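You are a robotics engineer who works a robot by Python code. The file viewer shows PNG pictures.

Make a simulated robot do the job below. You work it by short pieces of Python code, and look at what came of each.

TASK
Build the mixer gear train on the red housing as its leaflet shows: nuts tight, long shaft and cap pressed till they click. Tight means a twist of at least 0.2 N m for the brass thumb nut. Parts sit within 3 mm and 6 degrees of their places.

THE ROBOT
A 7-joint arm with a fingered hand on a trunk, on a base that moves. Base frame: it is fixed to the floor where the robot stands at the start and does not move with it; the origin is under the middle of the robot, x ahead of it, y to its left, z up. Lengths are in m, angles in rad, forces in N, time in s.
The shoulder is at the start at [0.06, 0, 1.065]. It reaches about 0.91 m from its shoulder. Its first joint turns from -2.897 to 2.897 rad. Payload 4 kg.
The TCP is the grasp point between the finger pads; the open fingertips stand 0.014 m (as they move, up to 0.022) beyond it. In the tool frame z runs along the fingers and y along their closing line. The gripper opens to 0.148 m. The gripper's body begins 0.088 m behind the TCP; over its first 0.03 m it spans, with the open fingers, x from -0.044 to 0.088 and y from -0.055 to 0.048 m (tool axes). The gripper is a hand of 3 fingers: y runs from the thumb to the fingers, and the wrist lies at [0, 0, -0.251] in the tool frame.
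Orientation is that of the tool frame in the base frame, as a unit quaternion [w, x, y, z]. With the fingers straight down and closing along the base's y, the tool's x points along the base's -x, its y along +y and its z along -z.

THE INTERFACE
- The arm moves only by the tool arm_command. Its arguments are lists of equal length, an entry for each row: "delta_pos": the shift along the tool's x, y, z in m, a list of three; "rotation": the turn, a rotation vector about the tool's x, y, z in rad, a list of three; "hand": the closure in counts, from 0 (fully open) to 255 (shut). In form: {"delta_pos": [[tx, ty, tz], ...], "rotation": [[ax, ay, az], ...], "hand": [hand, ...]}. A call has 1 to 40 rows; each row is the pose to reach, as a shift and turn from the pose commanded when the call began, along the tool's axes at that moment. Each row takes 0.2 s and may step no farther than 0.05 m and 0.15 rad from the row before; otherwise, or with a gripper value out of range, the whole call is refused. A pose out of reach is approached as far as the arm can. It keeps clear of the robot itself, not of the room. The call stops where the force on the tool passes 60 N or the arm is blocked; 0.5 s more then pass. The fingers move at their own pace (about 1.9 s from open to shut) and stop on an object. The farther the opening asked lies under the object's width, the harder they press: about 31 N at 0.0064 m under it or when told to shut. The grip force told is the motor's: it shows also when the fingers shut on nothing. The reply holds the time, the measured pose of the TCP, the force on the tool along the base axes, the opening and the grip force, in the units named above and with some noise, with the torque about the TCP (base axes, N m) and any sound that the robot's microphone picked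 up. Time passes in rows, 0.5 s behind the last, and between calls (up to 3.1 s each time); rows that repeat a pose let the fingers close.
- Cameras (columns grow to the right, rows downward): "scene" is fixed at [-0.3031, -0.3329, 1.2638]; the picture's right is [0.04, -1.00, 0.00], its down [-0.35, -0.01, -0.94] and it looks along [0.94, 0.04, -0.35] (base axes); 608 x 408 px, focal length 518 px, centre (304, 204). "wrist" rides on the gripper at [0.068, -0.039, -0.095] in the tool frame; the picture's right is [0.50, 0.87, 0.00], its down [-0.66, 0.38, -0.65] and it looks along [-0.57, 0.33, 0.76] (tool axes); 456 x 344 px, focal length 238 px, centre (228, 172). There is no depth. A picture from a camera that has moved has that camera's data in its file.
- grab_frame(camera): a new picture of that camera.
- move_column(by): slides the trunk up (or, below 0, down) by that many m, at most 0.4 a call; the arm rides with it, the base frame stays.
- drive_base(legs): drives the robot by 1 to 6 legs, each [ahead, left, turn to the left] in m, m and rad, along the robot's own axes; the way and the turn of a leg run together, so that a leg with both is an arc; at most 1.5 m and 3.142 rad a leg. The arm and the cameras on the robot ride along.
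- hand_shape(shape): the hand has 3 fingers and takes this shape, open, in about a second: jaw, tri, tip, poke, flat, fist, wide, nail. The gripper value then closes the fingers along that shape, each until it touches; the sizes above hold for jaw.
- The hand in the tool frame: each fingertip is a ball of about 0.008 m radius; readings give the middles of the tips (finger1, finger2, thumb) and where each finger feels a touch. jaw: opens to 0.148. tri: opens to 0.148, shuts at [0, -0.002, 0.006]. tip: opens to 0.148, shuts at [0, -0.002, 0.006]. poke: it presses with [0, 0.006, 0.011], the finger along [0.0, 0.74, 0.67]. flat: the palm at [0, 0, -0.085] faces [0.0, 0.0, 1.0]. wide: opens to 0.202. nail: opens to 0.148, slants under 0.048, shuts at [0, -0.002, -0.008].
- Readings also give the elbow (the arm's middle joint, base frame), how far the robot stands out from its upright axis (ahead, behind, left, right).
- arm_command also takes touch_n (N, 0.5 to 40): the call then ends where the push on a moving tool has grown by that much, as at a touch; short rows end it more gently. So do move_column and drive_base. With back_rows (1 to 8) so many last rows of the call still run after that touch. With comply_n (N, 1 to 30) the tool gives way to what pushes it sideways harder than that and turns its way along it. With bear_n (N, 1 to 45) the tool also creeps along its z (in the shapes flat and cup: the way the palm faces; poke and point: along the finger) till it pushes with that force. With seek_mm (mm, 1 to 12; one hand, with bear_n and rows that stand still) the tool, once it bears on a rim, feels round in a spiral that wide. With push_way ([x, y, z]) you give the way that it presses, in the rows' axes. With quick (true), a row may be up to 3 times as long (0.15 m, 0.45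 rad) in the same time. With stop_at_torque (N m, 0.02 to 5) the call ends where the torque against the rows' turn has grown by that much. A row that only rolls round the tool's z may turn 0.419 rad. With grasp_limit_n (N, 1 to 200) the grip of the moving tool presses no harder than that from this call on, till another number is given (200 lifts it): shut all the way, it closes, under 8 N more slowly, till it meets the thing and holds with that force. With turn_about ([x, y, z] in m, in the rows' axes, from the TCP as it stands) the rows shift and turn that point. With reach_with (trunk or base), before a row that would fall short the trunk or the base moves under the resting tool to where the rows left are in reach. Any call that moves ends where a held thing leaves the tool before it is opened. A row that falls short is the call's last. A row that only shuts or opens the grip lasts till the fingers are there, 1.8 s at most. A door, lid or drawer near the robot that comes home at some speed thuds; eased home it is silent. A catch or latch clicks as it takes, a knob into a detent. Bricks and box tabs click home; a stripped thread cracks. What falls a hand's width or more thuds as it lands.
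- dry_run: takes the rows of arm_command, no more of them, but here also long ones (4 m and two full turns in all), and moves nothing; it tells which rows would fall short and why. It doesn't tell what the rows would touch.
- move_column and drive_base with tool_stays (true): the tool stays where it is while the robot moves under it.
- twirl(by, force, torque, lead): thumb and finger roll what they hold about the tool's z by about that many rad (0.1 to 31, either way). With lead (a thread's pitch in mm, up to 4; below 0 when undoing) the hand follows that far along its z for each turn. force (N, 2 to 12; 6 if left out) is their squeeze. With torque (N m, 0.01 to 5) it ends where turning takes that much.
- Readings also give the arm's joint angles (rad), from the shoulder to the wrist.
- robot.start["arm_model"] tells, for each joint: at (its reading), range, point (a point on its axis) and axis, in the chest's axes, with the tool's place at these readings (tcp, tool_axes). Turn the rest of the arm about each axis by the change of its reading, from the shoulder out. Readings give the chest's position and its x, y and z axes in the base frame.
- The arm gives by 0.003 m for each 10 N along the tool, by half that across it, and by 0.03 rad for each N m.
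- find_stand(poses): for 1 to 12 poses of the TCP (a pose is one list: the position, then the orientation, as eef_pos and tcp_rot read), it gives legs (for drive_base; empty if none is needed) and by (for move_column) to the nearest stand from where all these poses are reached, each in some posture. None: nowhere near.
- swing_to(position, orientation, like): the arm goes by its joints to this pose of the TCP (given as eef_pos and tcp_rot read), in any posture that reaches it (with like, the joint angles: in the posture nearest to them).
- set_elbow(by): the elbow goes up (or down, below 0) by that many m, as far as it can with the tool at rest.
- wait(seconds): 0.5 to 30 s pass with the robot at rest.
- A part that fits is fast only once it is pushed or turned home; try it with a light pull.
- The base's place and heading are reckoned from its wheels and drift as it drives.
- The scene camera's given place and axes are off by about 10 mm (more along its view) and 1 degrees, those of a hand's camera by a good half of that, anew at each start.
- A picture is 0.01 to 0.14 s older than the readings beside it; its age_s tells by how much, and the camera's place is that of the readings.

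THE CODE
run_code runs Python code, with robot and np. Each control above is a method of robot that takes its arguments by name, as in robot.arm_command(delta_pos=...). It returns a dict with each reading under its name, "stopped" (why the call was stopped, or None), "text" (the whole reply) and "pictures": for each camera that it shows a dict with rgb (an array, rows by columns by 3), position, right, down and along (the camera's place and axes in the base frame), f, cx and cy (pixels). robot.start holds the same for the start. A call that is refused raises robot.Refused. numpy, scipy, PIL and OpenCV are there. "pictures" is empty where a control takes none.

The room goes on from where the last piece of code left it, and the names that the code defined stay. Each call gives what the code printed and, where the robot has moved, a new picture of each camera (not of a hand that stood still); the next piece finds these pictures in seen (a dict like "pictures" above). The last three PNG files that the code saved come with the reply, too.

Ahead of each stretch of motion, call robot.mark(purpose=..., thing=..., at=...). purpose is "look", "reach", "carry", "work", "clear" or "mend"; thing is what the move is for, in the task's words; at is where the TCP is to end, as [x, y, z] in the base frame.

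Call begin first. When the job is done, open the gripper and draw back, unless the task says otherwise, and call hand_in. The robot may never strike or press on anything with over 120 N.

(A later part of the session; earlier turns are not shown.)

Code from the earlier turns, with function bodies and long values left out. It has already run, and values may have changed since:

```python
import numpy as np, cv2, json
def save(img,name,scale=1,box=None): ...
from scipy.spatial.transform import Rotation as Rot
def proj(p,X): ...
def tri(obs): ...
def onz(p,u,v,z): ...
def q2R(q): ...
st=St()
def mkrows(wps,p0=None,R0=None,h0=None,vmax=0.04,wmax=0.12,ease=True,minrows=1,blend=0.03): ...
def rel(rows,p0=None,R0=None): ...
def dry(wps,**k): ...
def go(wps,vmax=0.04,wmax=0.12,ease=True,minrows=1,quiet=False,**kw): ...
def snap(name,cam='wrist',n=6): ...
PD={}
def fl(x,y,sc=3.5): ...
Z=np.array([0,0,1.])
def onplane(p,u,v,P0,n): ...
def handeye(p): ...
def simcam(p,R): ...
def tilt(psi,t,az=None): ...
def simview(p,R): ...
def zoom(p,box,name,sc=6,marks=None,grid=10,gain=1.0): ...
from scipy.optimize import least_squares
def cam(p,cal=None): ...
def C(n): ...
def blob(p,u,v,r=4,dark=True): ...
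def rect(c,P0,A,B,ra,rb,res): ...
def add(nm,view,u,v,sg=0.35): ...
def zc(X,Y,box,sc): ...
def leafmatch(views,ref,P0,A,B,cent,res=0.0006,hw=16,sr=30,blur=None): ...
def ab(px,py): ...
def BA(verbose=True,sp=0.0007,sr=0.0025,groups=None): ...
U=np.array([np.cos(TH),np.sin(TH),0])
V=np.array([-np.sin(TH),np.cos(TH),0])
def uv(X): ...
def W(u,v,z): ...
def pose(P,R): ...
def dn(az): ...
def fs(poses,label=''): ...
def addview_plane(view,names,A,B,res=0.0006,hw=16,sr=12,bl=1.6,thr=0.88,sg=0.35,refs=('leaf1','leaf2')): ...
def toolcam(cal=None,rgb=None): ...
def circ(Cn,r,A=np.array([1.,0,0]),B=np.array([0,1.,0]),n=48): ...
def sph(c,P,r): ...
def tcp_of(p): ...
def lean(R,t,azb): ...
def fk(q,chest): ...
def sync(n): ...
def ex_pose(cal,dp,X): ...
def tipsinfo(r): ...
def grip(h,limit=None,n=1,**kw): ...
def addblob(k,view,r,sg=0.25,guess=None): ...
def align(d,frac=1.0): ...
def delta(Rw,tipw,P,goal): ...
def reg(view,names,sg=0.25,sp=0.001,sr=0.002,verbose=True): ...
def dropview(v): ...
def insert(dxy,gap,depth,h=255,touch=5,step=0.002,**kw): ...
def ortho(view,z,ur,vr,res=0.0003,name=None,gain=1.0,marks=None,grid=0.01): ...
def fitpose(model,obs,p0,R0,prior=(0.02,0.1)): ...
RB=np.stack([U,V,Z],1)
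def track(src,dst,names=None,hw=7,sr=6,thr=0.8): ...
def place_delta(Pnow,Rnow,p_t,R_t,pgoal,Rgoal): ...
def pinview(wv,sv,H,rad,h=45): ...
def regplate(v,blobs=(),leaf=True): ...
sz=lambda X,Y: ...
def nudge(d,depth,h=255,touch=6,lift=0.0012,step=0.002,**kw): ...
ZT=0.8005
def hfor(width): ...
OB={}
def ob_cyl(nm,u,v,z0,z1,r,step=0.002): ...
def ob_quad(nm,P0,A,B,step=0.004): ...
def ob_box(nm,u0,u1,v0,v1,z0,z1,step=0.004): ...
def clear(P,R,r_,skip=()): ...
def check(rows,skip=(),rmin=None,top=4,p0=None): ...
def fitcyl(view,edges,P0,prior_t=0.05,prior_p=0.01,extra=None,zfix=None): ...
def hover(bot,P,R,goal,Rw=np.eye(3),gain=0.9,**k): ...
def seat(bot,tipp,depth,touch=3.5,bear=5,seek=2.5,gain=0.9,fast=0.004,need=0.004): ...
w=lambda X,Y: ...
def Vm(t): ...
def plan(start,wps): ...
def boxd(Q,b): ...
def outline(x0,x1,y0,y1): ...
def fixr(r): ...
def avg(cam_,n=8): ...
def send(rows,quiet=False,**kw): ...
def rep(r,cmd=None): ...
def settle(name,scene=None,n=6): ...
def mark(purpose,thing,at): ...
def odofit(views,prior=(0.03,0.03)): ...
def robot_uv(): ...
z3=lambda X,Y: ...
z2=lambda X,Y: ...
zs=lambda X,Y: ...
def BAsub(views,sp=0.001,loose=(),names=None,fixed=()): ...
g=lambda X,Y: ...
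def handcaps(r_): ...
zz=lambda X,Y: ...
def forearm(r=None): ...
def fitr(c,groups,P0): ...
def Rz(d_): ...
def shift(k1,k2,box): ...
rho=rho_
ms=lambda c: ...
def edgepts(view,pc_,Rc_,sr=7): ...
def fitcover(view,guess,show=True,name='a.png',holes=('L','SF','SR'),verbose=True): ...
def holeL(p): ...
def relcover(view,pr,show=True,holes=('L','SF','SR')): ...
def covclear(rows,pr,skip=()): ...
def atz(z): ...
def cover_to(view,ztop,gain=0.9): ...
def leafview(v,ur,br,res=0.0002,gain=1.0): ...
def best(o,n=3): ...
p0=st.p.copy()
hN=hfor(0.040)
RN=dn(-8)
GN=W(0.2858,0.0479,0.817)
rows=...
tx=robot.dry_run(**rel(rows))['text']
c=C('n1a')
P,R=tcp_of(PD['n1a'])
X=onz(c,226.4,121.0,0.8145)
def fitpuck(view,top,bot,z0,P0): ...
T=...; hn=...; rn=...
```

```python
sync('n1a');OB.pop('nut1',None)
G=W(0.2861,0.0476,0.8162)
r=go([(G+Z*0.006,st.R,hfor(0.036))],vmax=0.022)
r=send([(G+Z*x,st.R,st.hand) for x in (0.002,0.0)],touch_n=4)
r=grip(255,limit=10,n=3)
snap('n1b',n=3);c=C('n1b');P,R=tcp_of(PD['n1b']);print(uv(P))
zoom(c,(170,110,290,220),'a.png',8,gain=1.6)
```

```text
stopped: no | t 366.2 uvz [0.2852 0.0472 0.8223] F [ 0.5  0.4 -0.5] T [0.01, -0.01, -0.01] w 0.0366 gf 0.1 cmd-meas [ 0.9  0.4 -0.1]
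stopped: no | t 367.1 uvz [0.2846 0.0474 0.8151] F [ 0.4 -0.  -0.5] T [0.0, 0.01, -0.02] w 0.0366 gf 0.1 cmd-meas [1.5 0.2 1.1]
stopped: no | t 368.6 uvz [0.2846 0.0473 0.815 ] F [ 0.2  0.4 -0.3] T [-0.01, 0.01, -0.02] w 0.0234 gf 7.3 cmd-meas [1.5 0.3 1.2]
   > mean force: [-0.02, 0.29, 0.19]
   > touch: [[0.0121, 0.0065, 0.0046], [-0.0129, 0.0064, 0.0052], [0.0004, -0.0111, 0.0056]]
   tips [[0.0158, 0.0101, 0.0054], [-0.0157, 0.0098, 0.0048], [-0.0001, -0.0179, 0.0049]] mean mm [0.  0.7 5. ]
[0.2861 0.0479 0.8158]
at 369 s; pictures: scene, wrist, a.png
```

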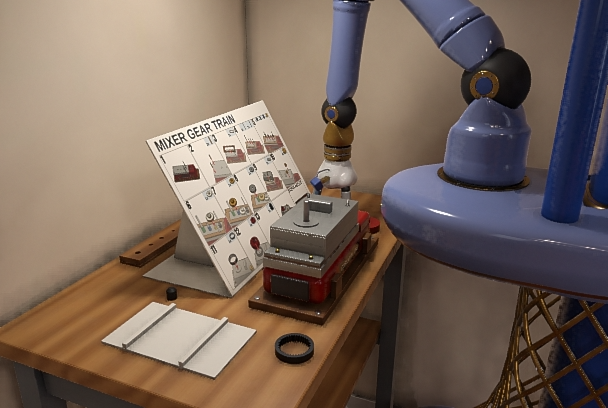

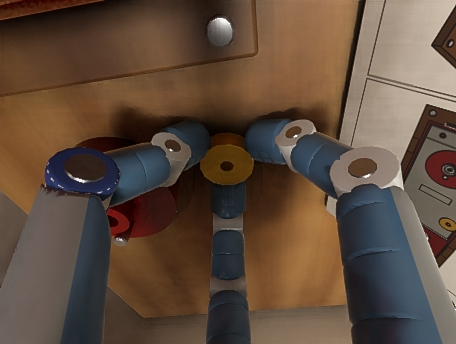

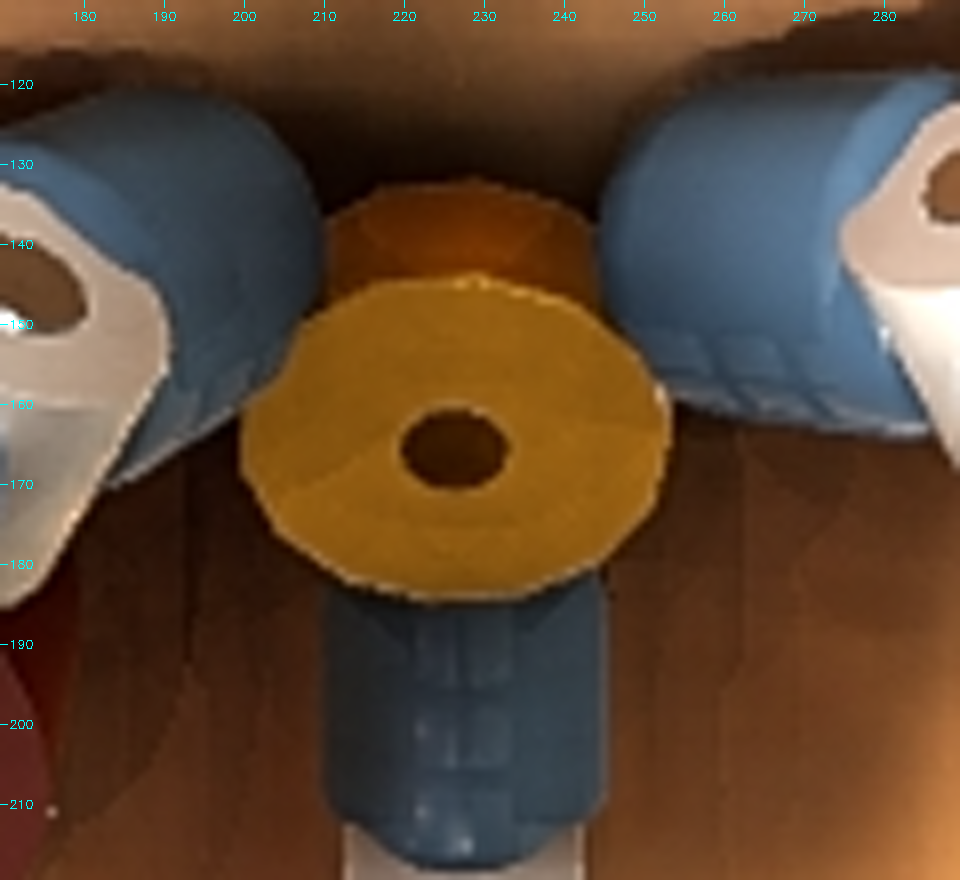

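```python
sync('n1b');p0=st.p.copy();SR=W(0.1015,0.039,0.943);RS=dn(55)
rows=mkrows([(p0+Z*0.06,st.R),(W(0.275,0.05,0.925),dn(5)),(W(0.21,0.05,0.972),dn(25)),(W(0.125,0.042,0.98),dn(50)),(SR+Z*0.028,RS),(SR+Z*0.0205,RS)],vmax=0.034,wmax=0.11)
rho_=rho;rho=lambda h:0.019;check(rows,skip=('studR',));rho=rho_
tx=robot.dry_run(**rel(rows))['text'];print(len(rows),tx)
if tx.startswith('every'):
    mark('carry','brass thumb nut',SR+Z*0.005)
    r=send(rows);tipsinfo(r)
    settle('n1c','t20',n=4);regplate('n1c');c=C('n1c');P,R=tcp_of(PD['n1c']);print(uv(P))
    zoom(c,(170,100,290,210),'a.png',8,[proj(c,circ(SR,0.003)),proj(c,circ(SR-Z*0.014,0.0037))],gain=1.4)
    s=cam(PD['t20']);zoom(s,(280,155,350,215),'b.png',13,gain=1.3)
```

```text
clear mm: [('hub', np.float64(15.5), 'thtip', 0), ('rib', np.float64(16.4), 'f1tip', 13), ('hbase', np.float64(20.4), 'thtip', 0), ('cover', np.float64(21.4), 'thtip', 13)]
14 every row is in reach
fingertips at the last pose, as now bent (base frame): [[0.592, -0.291, 0.958], [0.624, -0.289, 0.958], [0.61, -0.318, 0.958]]
stopped: no | t 371.8 uvz [0.0984 0.0398 0.961 ] F [ 0.  -0.3 -1. ] T [-0.01, 0.05, 0.03] w 0.022 gf 10.2 cmd-meas [ 3.1 -0.8  2.5]
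   > touch: [[0.0119, 0.0048, 0.0047], [-0.012, 0.0048, 0.0048], [-0.0003, -0.013, 0.0059]]
   tips [[0.016, 0.0082, 0.0048], [-0.0163, 0.009, 0.0048], [0.0003, -0.0182, 0.0061]] mean mm [ 0.  -0.3  5.2]
leaf pts 12
reg n1c [0.24 1.35 0.32] [ 0.08  0.01 -0.12] res [0.09 0.09 0.1  0.13 0.04 0.04 0.14 0.11 0.06 0.12 0.03 0.05]
[0.1002 0.0402 0.9612]
at 372 s; pictures: scene, wrist, a.png, b.png
```

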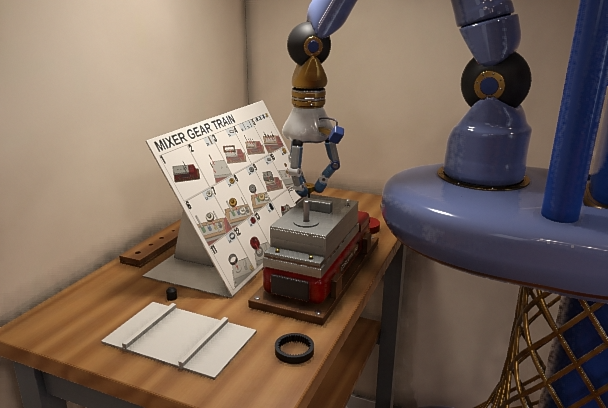

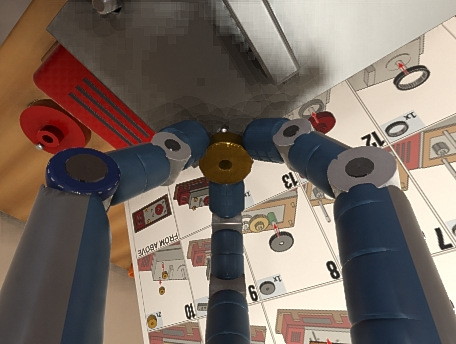

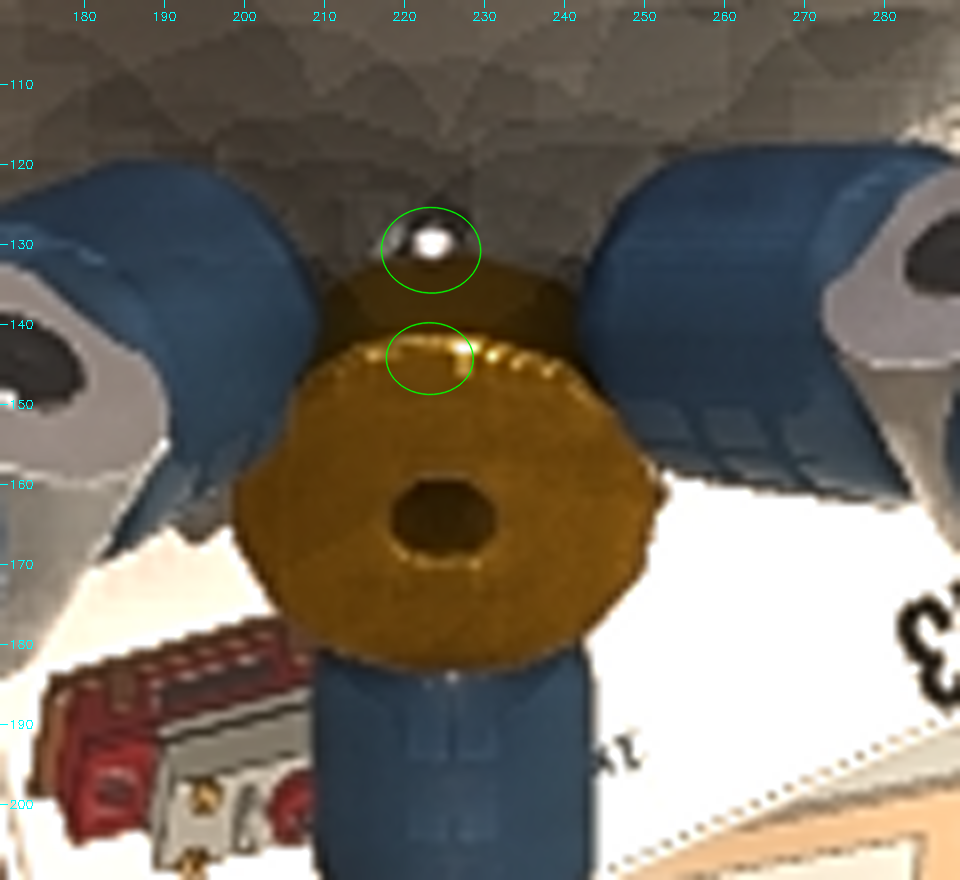

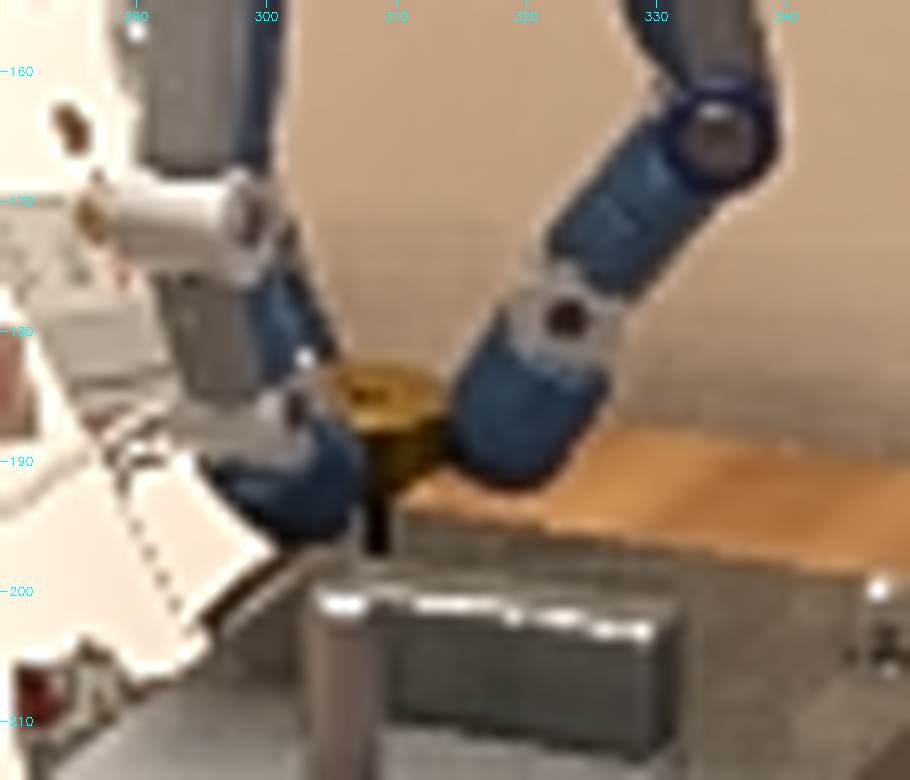

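```python
def ell(cx,cy,a,b): return [(cx-a,cy),(cx+a,cy),(cx,cy-b),(cx,cy+b)]
Pb=tcp_of(PD['n1b'])[0]
Tb,Ab=fitcyl('n1b',[(0,0.0033,ell(226.3,165.6,6.8,5.1)),(0,0.0133,[(199.3,164),(253.7,163),(227,143.8),(226.5,184.8),(209,180),(244,180),(212,147.3),(242,147.3)]),(0.0095,0.0133,[(227,132.2),(217,133.5),(238,134.3)])],Pb-Z*0.0015,prior_t=0.2)
print('rel',RB.T@(Tb-Pb)*1e3)
T,A=fitcyl('n1c',[(0,0.0033,ell(224.8,164.3,6.8,5.4)),(0,0.0133,[(198.6,162),(253,161.5),(224,141.2),(225,183.8),(208,179),(242.5,179),(211,144.6),(240,145.2)]),(0.0095,0.0133,[(225,132),(215,134),(236,133.8)])],P-Z*0.0015,prior_t=0.2)
print('rel',RB.T@(T-P)*1e3)
a1=np.cross(A,V);a1/=np.linalg.norm(a1);a2=np.cross(A,a1)
cs=[circ(T,0.0033,a1,a2),circ(T,0.0133,a1,a2),circ(T-A*0.0095,0.0133,a1,a2)]
zoom(c,(190,115,265,195),'a.png',11,[proj(c,x) for x in cs],gain=1.8)
zoom(s,(295,172,325,202),'b.png',26,[proj(s,x) for x in cs+[circ(T-A*0.0138,0.006,a1,a2),circ(SR,0.003)]],gain=1.5)
```

```text
fit: top [0.2854 0.048  0.8167] axis tilt deg (u,v) [ 1.2 -0.2] rms px 0.13 sd mm [0.3 0.2 0.4] deg [0.8 0.7]
rel [-0.7162  0.1034  0.9153]
fit: top [0.1009 0.0402 0.9595] axis tilt deg (u,v) [-1.4 -3.1] rms px 0.45 sd mm [0.3 0.2 0.4] deg [0.9 0.8]
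rel [ 0.7604  0.0451 -1.6912]
at 372 s; pictures: a.png, b.png
```

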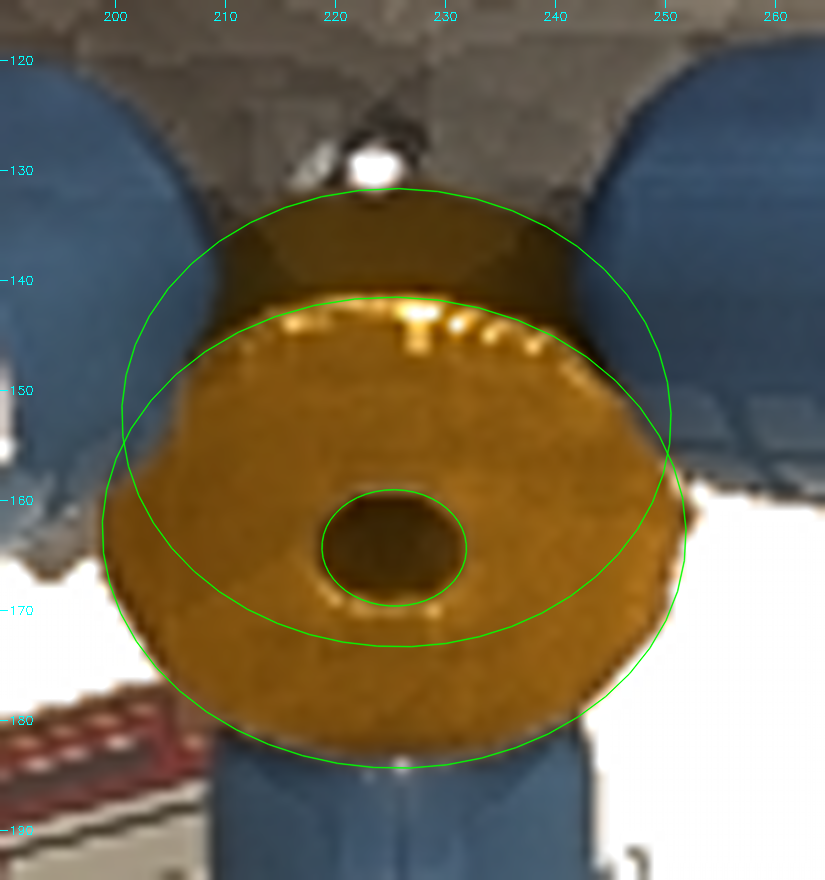

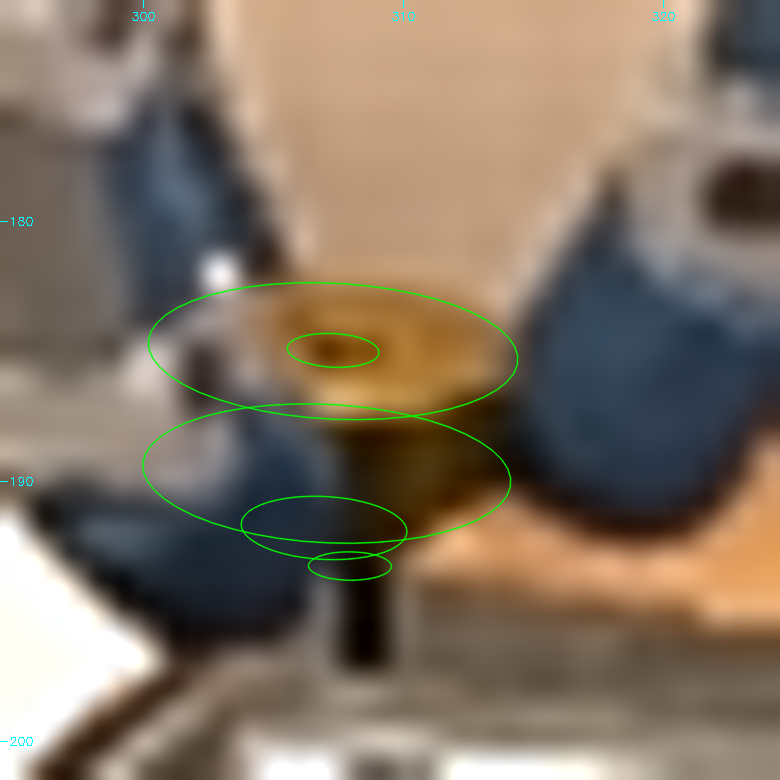

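```python
ray_=(T-c['position']);T2=T+ray_/abs(ray_[2])*0.001;bot=T2-A*0.0138;print(uv(bot))
st.axis_t=R.T@A
r=hover(bot,P,R,SR+Z*0.0025,Rw=align(-A,0.9),gain=0.9)
settle('n1d','t21',n=4);regplate('n1d');c=C('n1d');P,R=tcp_of(PD['n1d'])
print([shift('n1c','n1d',bx) for bx in [(214,155,236,174),(212,136,240,148)]])
bot=P+R@st.part_t;A=R@st.axis_t;T=bot+A*0.0138;print('bot',uv(bot),'axis',np.degrees(RB.T@A)[:2],'d mm',RB.T@(SR-bot)*1e3)
s=cam(PD['t21']);a1=np.cross(A,V);a1/=np.linalg.norm(a1);a2=np.cross(A,a1)
cs=[circ(T,0.0033,a1,a2),circ(T,0.0135,a1,a2),circ(T-A*0.0095,0.0135,a1,a2)]
zoom(c,(190,115,265,195),'a.png',11,[proj(c,x) for x in cs]+[proj(c,circ(SR-Z*0.014,0.0037))],gain=1.8)
zoom(s,(295,172,325,202),'b.png',26,gain=1.5)
```

```text
[0.1018 0.0416 0.9447]
stopped: no | t 373.3 uvz [0.0984 0.0383 0.9637] F [-0.4  0.2 -0.3] T [-0.01, -0.01, -0.01] w 0.022 gf 9.9 cmd-meas [ 3.2 -1.   0.7]
   > touch: [[0.0122, 0.0044, 0.0052], [-0.0119, 0.005, 0.0051], [-0.0001, -0.0132, 0.0061]]
leaf pts 11
reg n1d [ 0.09  0.23 -0.39] [-0.04  0.   -0.07] res [0.1  0.03 0.08 0.12 0.13 0.18 0.12 0.05 0.02 0.06 0.05]
[(0.01, -0.15, 0.91), (-2.83, -0.19, 0.8)]
bot [0.1021 0.0399 0.9471] axis [-0.4046 -0.5467] d mm [-0.5938 -0.8706 -4.0551]
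at 374 s; pictures: scene, wrist, a.png, b.png
```

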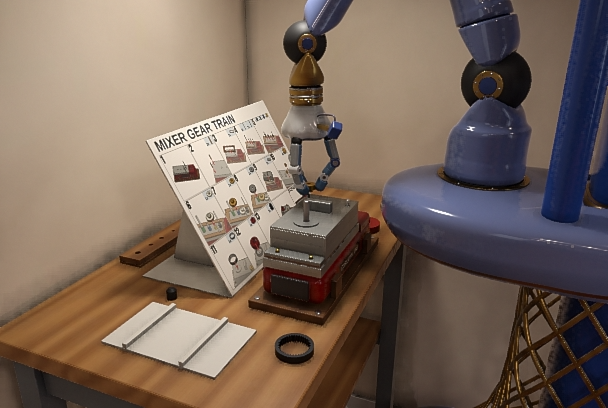

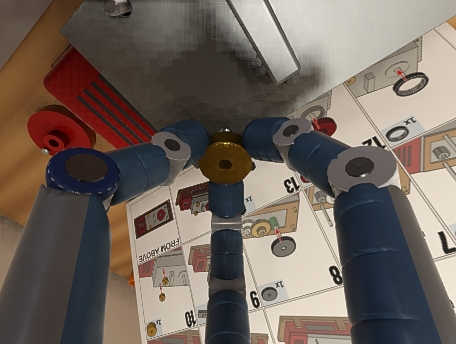

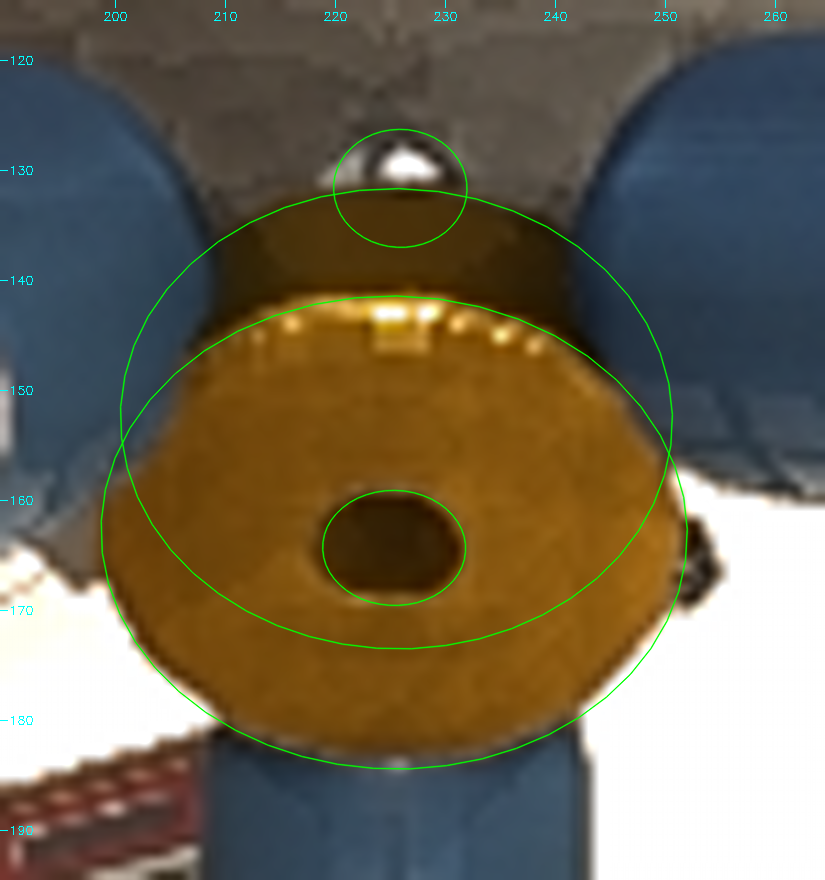

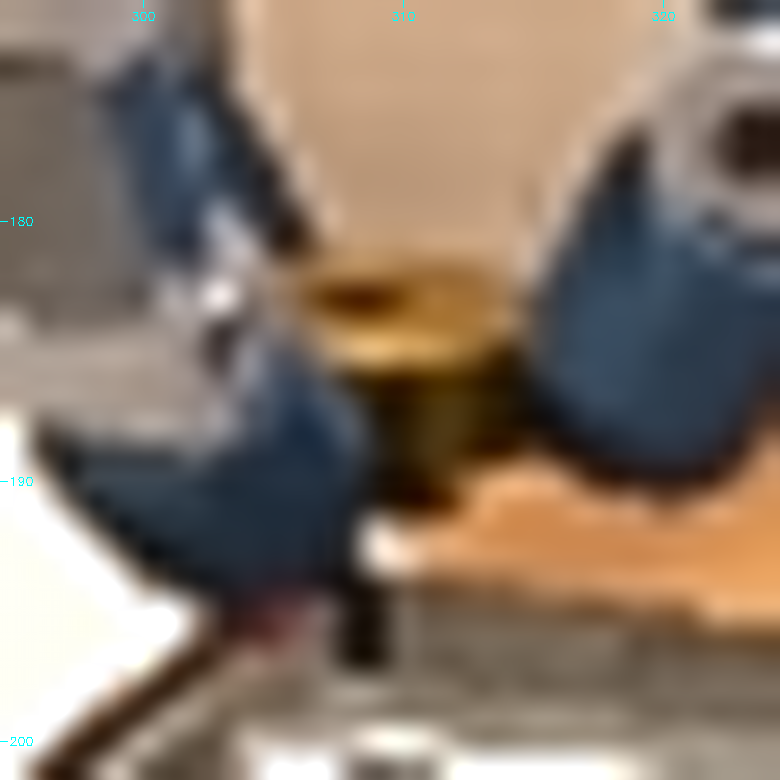

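```python
r,s_=seat(bot,SR,0.012,touch=3.5,seek=0,gain=0.6,fast=0.002);tipsinfo(r)
settle('n1e','t22',n=4);regplate('n1e');c=C('n1e');P,R=tcp_of(PD['n1e'])
print([shift('n1d','n1e',bx) for bx in [(214,155,236,174),(212,136,240,148)]])
bot=P+R@st.part_t;print('bot',uv(bot))
s=cam(PD['t22'])
zoom(c,(190,115,265,195),'a.png',11,gain=1.8)
zoom(s,(295,175,325,205),'b.png',26,gain=1.5)
```

```text
stopped: stopped in row 6: the force on the tool changed by as much as was asked; the commanded pos | t 375.4 uvz [0.0985 0.0363 0.9598] F [-0.5  0.1 -0.6] T [-0.03, 0.01, -0.01] w 0.0221 gf 9.8 cmd-meas [  2.7   0.5 -14.5]
   > touch: [[0.0116, 0.0035, 0.0048], [-0.0117, 0.0039, 0.0052], [0.0, -0.014, 0.0053]]
  past tip mm -0.2
   tips [[0.016, 0.0082, 0.0048], [-0.016, 0.0078, 0.0048], [0.0003, -0.0182, 0.0061]] mean mm [ 0.1 -0.7  5.2]
leaf pts 11
reg n1e [ 0.44 -0.17  0.03] [-0.01 -0.07 -0.05] res [0.11 0.05 0.07 0.12 0.1  0.12 0.13 0.1  0.12 0.04 0.06]
[(-0.55, 0.0, 0.93), (-0.42, 0.03, 0.82)]
bot [0.1024 0.0384 0.9431]
at 376 s; pictures: scene, wrist, a.png, b.png
```

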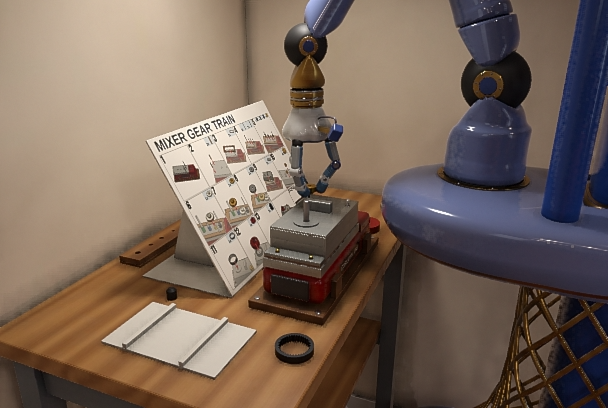

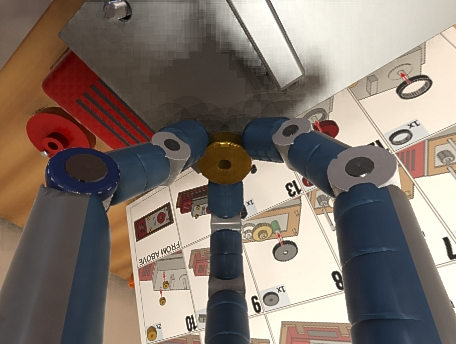

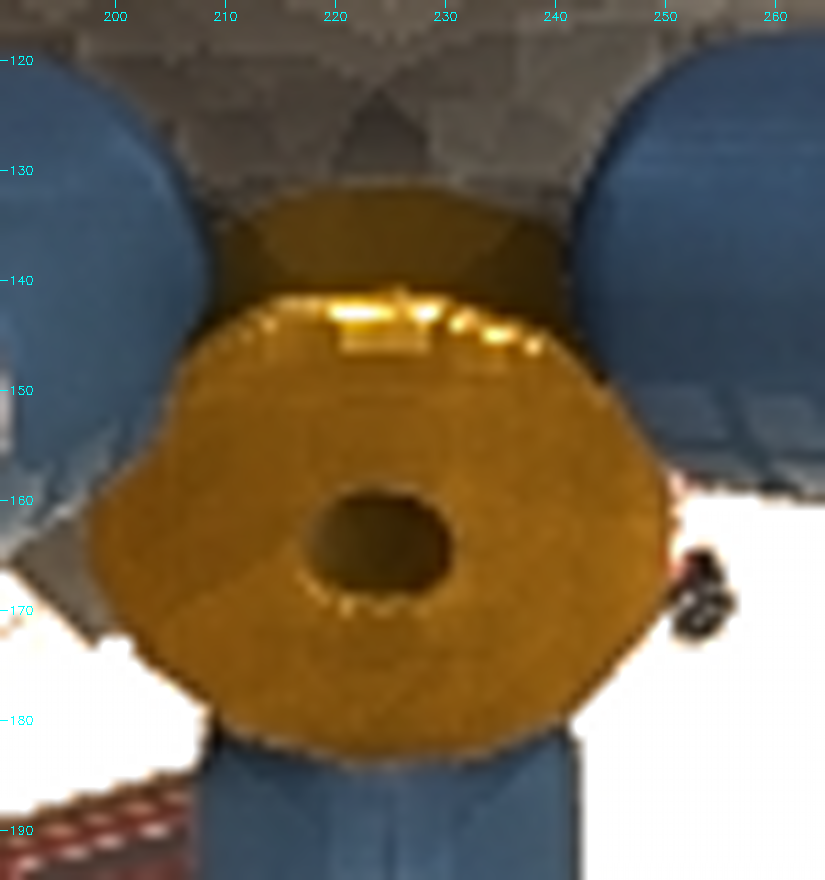

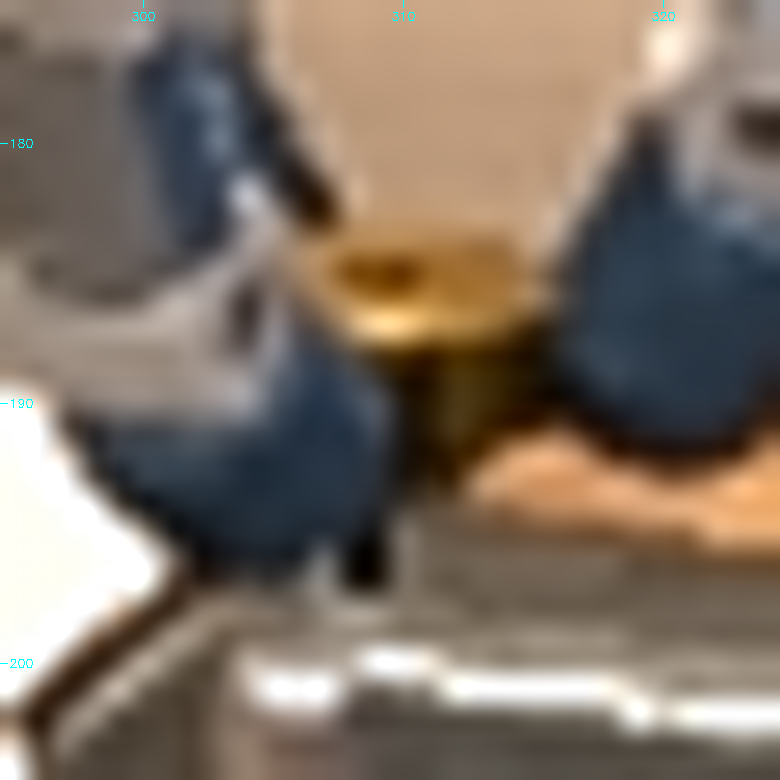

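```python
Rk=st.R.copy();z0=st.last['eef_pos'][2]
q=st.p-U*0.0009+V*0.0008
r=send([(q+Z*0.0005,st.R,255)]*1,quiet=True)
r=send([(st.p,st.R,255)]*3,bear_n=3.5,seek_mm=2,push_way=(st.R.T@(-Z)).tolist());tipsinfo(r)
print('sank',(z0-r['eef_pos'][2])*1e3)
snap('n1f',n=4);PD['t23']=avg('scene',10);regplate('n1f');c=C('n1f');P,R=tcp_of(PD['n1f'])
print([shift('n1d','n1f',bx) for bx in [(214,155,236,174),(212,136,240,148)]])
bot=P+R@st.part_t;print('bot',uv(bot))
s=cam(PD['t23'])
zoom(c,(190,115,265,195),'a.png',11,gain=1.8)
zoom(s,(295,175,325,205),'b.png',26,gain=1.5)
```

```text
stopped: stopped in row 3: it sank and bears again, or is held from two sides; the commanded pose i | t 383.9 uvz [0.0995 0.0382 0.9502] F [1.7 0.  2.1] T [0.0, -0.05, 0.0] w 0.0229 gf 10.2 cmd-meas [-1.9 -1.1 10.1]
   > mean force: [0.11, -0.16, 0.78]
   > touch: [[0.0116, 0.0036, 0.0051], [-0.0128, 0.005, 0.0046], [-0.0006, -0.0124, 0.0048]]
   > the tool went since the first touch: [0.0005, 0.0019, -0.0092]
   tips [[0.016, 0.0082, 0.0048], [-0.016, 0.0078, 0.0048], [0.0002, -0.0185, 0.0059]] mean mm [ 0.1 -0.8  5.2]
sank 9.599999999999941
leaf pts 10
reg n1f [1.31 0.13 0.03] [ 0.02 -0.07 -0.1 ] res [0.07 0.07 0.13 0.09 0.11 0.25 0.21 0.15 0.03 0.05]
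[(0.41, 0.52, 0.85), (0.6, 0.02, 0.92)]
bot [0.1022 0.0403 0.9335]
at 384 s; pictures: scene, wrist, a.png, b.png
```

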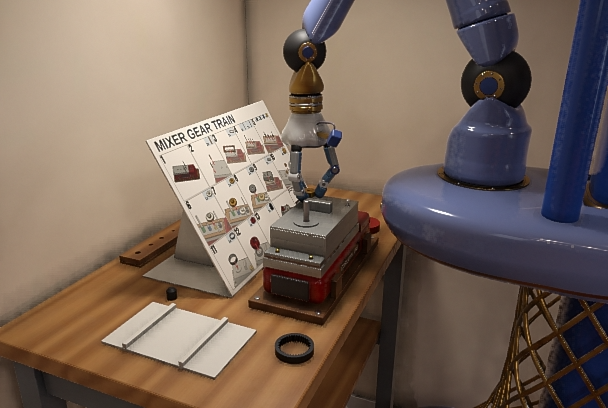

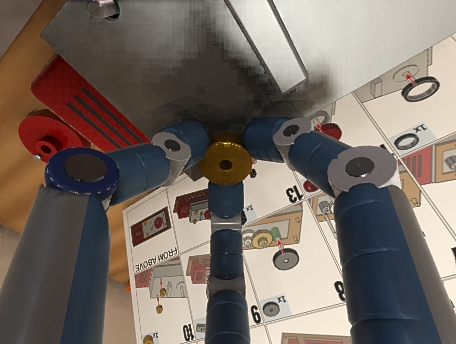

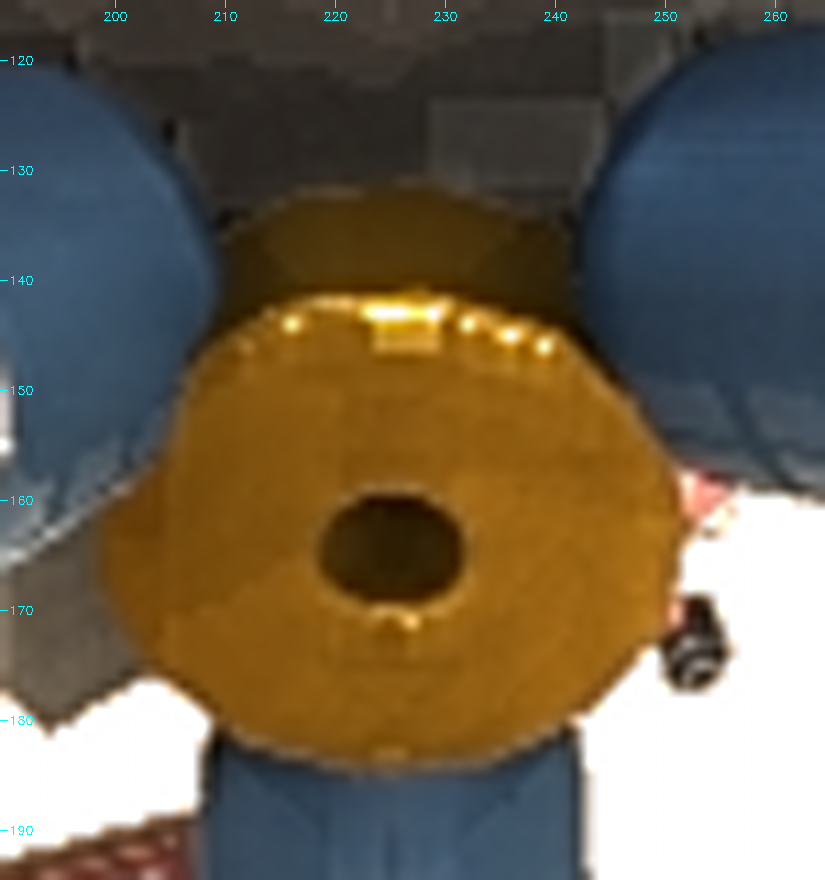

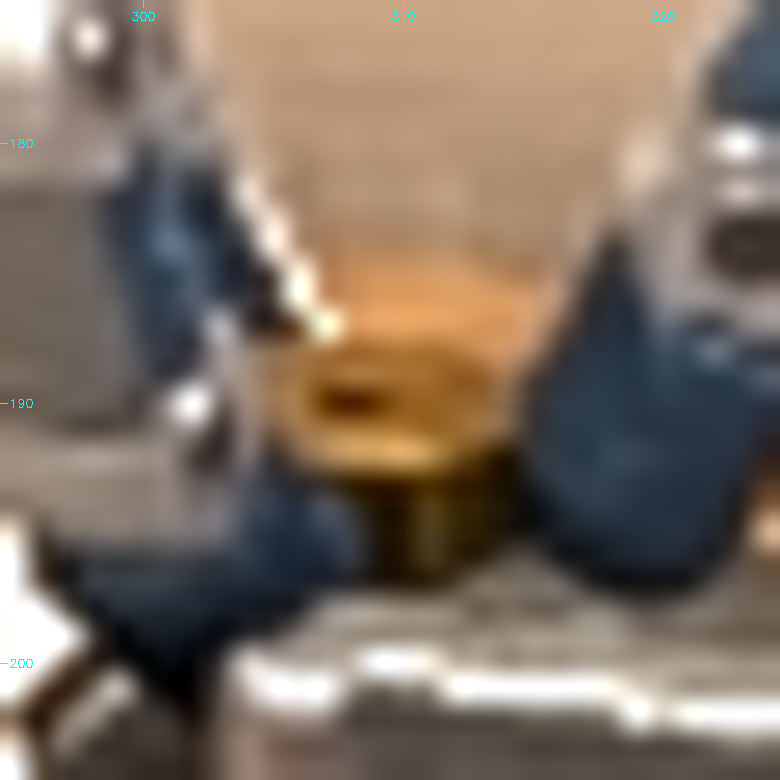

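```python
def twirl(**k):
    r=fixr(robot.twirl(**k));st.last=r;st.p=np.array(r['eef_pos']);st.R=q2R(r['tcp_rot']);st.hand=hfor(r['gripper_width']);rep(r);tipsinfo(r)
    print('   az',round(float(np.degrees(np.arctan2(*(RB.T@st.R@np.array([-0.866,0.5,0]))[[1,0]]))),1));return r
mark('work','brass thumb nut',W(0.1016,0.039,0.946))
r=twirl(by=12.6,force=6,torque=0.3,lead=1.0)
snap('n1g',n=4);PD['t24']=avg('scene',10);regplate('n1g');c=C('n1g');P,R=tcp_of(PD['n1g']);print(uv(P))
s=cam(PD['t24'])
zoom(c,(170,100,290,210),'a.png',8,gain=1.8)
zoom(s,(295,175,325,205),'b.png',26,gain=1.5)
```

```text
stopped: no | t 424.1 uvz [0.0997 0.038  0.9499] F [ 0.4 -1.1  0.3] T [-0.02, 0.02, 0.01] w 0.0314 gf 0.0 cmd-meas 
   > mean force: [0.18, -0.04, -0.24]
   > fingers rolled: 12.601
   > strokes: 5
   tips [[0.0197, 0.0125, 0.0059], [-0.0204, 0.0123, 0.0049], [0.0003, -0.0237, 0.0054]] mean mm [-0.1  0.4  5.4]
   az -127.4
leaf pts 0
Traceback (most recent call last):
  File "code48", line 6, in regplate
    reg(v,None)
    ~~~^^^^^^^^
  File "code32", line 8, in reg
    so=least_squares(f,np.zeros(6),x_scale=0.001);f(so.x)
  File "code32", line 7, in f
    p['dp']=d;return np.r_[((proj(cam(p),X)-q[:,:2])/q[:,2:]).ravel(),d[:3]/sp,d[3:]/sr,(p['position']+d[:3]-p['R']@TC0-p['eef'])/0.001]
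                             ~~~~^^^^^^^^^^
  File "code2", line 8, in proj
    X=np.asarray(X,float)-np.array(p['position'])
      ~~~~~~~~~~~~~~~~~~~^~~~~~~~~~~~~~~~~~~~~~~~
ValueError: operands could not be broadcast together with shapes (0,) (3,)
at 424 s; pictures: scene, wrist
```

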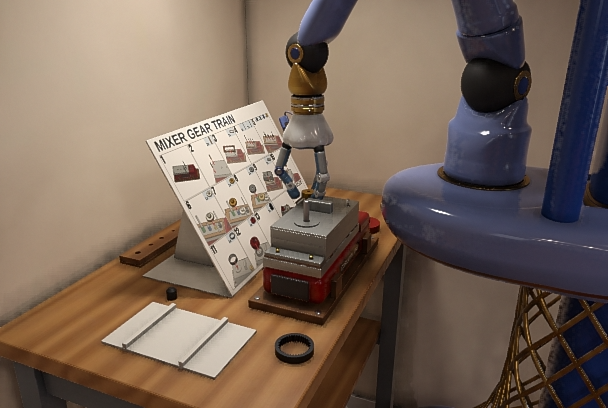

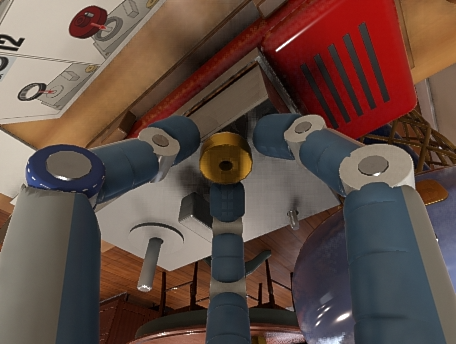

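```python
print(st.last['text'])
c=C('n1g');P,R=tcp_of(PD['n1g']);print(uv(P),np.degrees(RB.T@R[:,2]).round(1))
s=cam(PD['t24'])
zoom(c,(170,100,290,210),'a.png',8,gain=1.8)
save(np.hstack([zoom(cam(PD[k]),(295,178,325,205),None,22,gain=1.5) for k in ('t23','t24')]),'b.png')
```

```text
t: 424.1
eef_pos: [0.6081, -0.3004, 0.9499]
tcp_rot: [0.01, 1.0, 0.018, -0.014]
ft_force: [0.0, -1.2, 0.3]
mean force: [0.18, -0.04, -0.24]
torque: [-0.02, 0.02, 0.01]
gripper_width: 0.0314
gripper_force: 0.0
shape: tip
fingertips: [[0.0197, 0.0125, 0.0059], [-0.0204, 0.0123, 0.0049], [0.0003, -0.0237, 0.0054]]
joint angles: [-0.998, 0.405, -0.784, 2.34, 0.56, 0.606, 2.543]
elbow: [0.5259, -0.4774, 1.4551]
trunk travel left (down, up): [-0.59, 0.0]
robot x, y, heading: [0.5832, -0.671, 1.234]
stands out: [0.451, 0.347, 0.327, 0.3]
chest position: [0.5829, -0.6731, 1.1551]
chest axes: [[0.3286, 0.9445, 0.0], [-0.9445, 0.3286, -0.0001], [-0.0001, 0.0001, 1.0]]
fingers rolled: 12.601
strokes: 5
[0.1006 0.0384 0.9483] [ -1.1  -1.7 -57.3]
at 424 s; pictures: a.png, b.png
```

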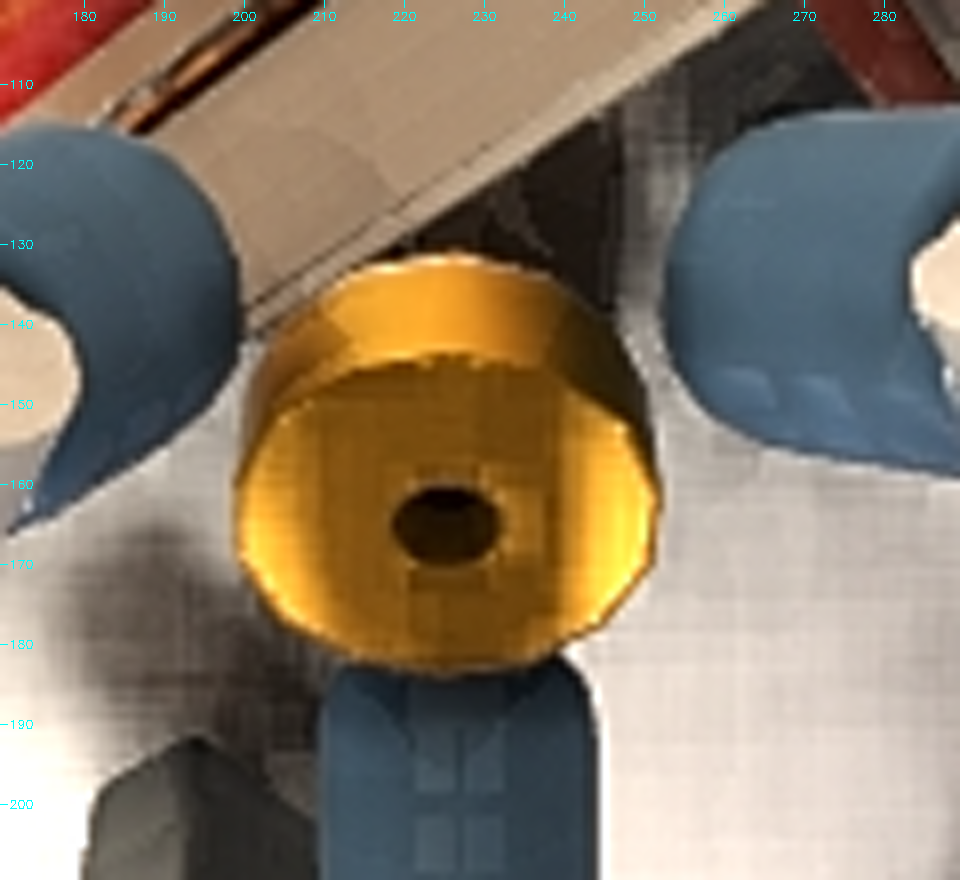

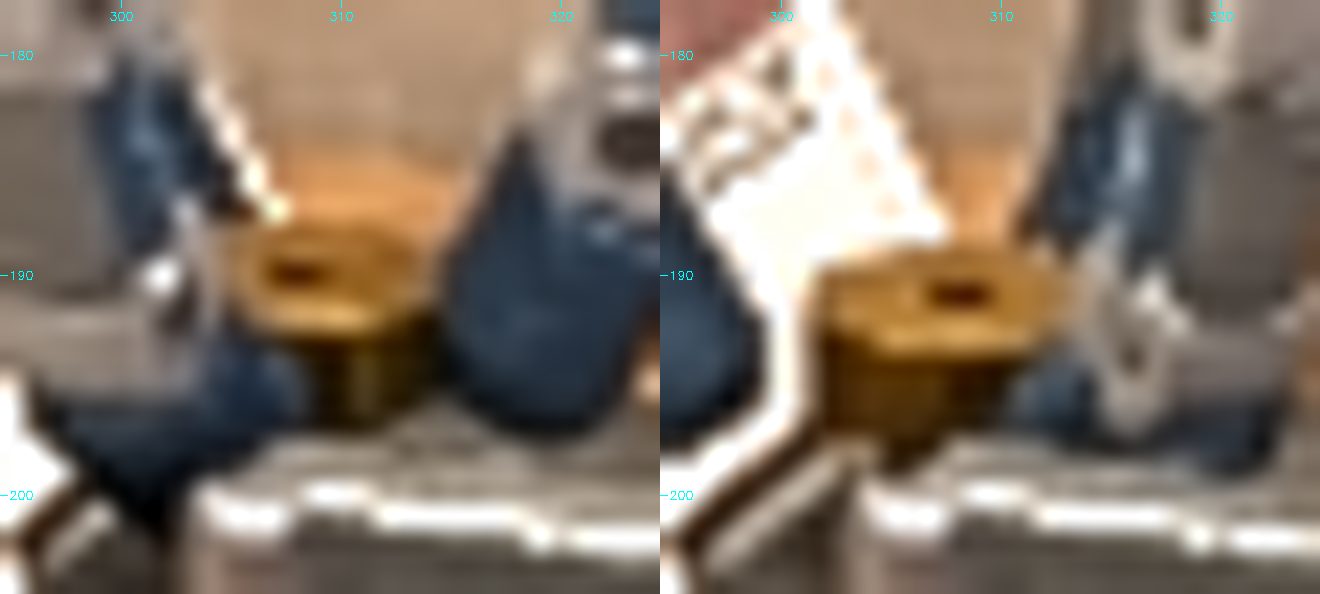

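```python
X=onz(c,225.2,165.3,0.9458);print('nut',uv(X),'rel',RB.T@(X-P)*1e3)
ob_box('rib',0.0504,0.0624,-0.0233,0.0233,0.929,0.949,step=0.002)
for az in (-22,-18,-14,62,66,70): print(az,[best(clear(W(0.1018,0.0395,0.9448),dn(az),r_,skip=('studR','cover')),1) for r_ in (0.0185,0.024)])
h4=st.hand
n=9;tot=np.radians(-127.4-62)
w=np.array([0.8,1,1,1,1,1,1,1,0.6]);a=np.cumsum(w)/w.sum()*tot
rows=[(st.p,st.R@Rot.from_rotvec([0,0,x]).as_matrix(),h4) for x in a]
def rel(rows,p0=None,R0=None):
    p0=st.p if p0 is None else p0; R0=st.R if R0 is None else R0
    rv=[];prev=np.zeros(3)
    for p,R,h in rows:
        v=Rot.from_matrix(R0.T@R).as_rotvec();n_=np.linalg.norm(v)
        if n_>1e-9:
            alt=v*(1-2*np.pi/n_)
            if np.linalg.norm(alt-prev)<np.linalg.norm(v-prev): v=alt
        rv.append(v.tolist());prev=v
    return dict(delta_pos=[(R0.T@(p-p0)).tolist() for p,R,h in rows],rotation=rv,hand=[int(round(h)) for p,R,h in rows])
print(np.round(rel(rows)['rotation'],3)[-2:],robot.dry_run(**rel(rows))['text'])
r=send(rows);print(r['joint angles'])
settle('n1h',n=4);regplate('n1h');c=C('n1h');P,R=tcp_of(PD['n1h']);print(uv(P))
zoom(c,(170,100,290,210),'a.png',8,gain=1.6)
```

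```text
nut [0.0989 0.0372 0.9458] rel [-1.6692 -1.117  -2.4934]
-22 [[('rib', np.float64(2.1), 'thmid')], [('rib', np.float64(-1.1), 'thmid')]]
-18 [[('rib', np.float64(3.6), 'thmid')], [('rib', np.float64(0.6), 'thmid')]]
-14 [[('rib', np.float64(5.3), 'thmid')], [('rib', np.float64(2.4), 'thmid')]]
62 [[('rib', np.float64(6.5), 'f1mid')], [('rib', np.float64(6.2), 'f1mid')]]
66 [[('rib', np.float64(4.2), 'f1mid')], [('rib', np.float64(3.4), 'f1mid')]]
70 [[('rib', np.float64(2.0), 'f1mid')], [('rib', np.float64(0.7), 'f1mid')]]
[[ 0.    -0.    -3.07 ]
 [-0.    -0.    -3.306]] every row is in reach
fingertips at the last pose, as now bent (base frame): [[0.586, -0.294, 0.943], [0.625, -0.286, 0.942], [0.612, -0.325, 0.943]]
stopped: no | t 426.4 uvz [0.0997 0.0384 0.9488] F [-1.1  0.2 -0.6] T [-0.03, -0.01, -0.03] w 0.0314 gf 0.2 cmd-meas [ 0.  -0.4  1.1]
[-0.298, 0.305, 0.003, 2.337, 0.049, 0.527, -0.284]
leaf pts 12
reg n1h [-0.37 -0.01  0.02] [-0.08 -0.03 -0.02] res [0.02 0.03 0.03 0.07 0.19 0.14 0.07 0.04 0.06 0.18 0.13 0.53]
[0.1008 0.0383 0.948 ]
at 427 s; pictures: scene, wrist, a.png
```

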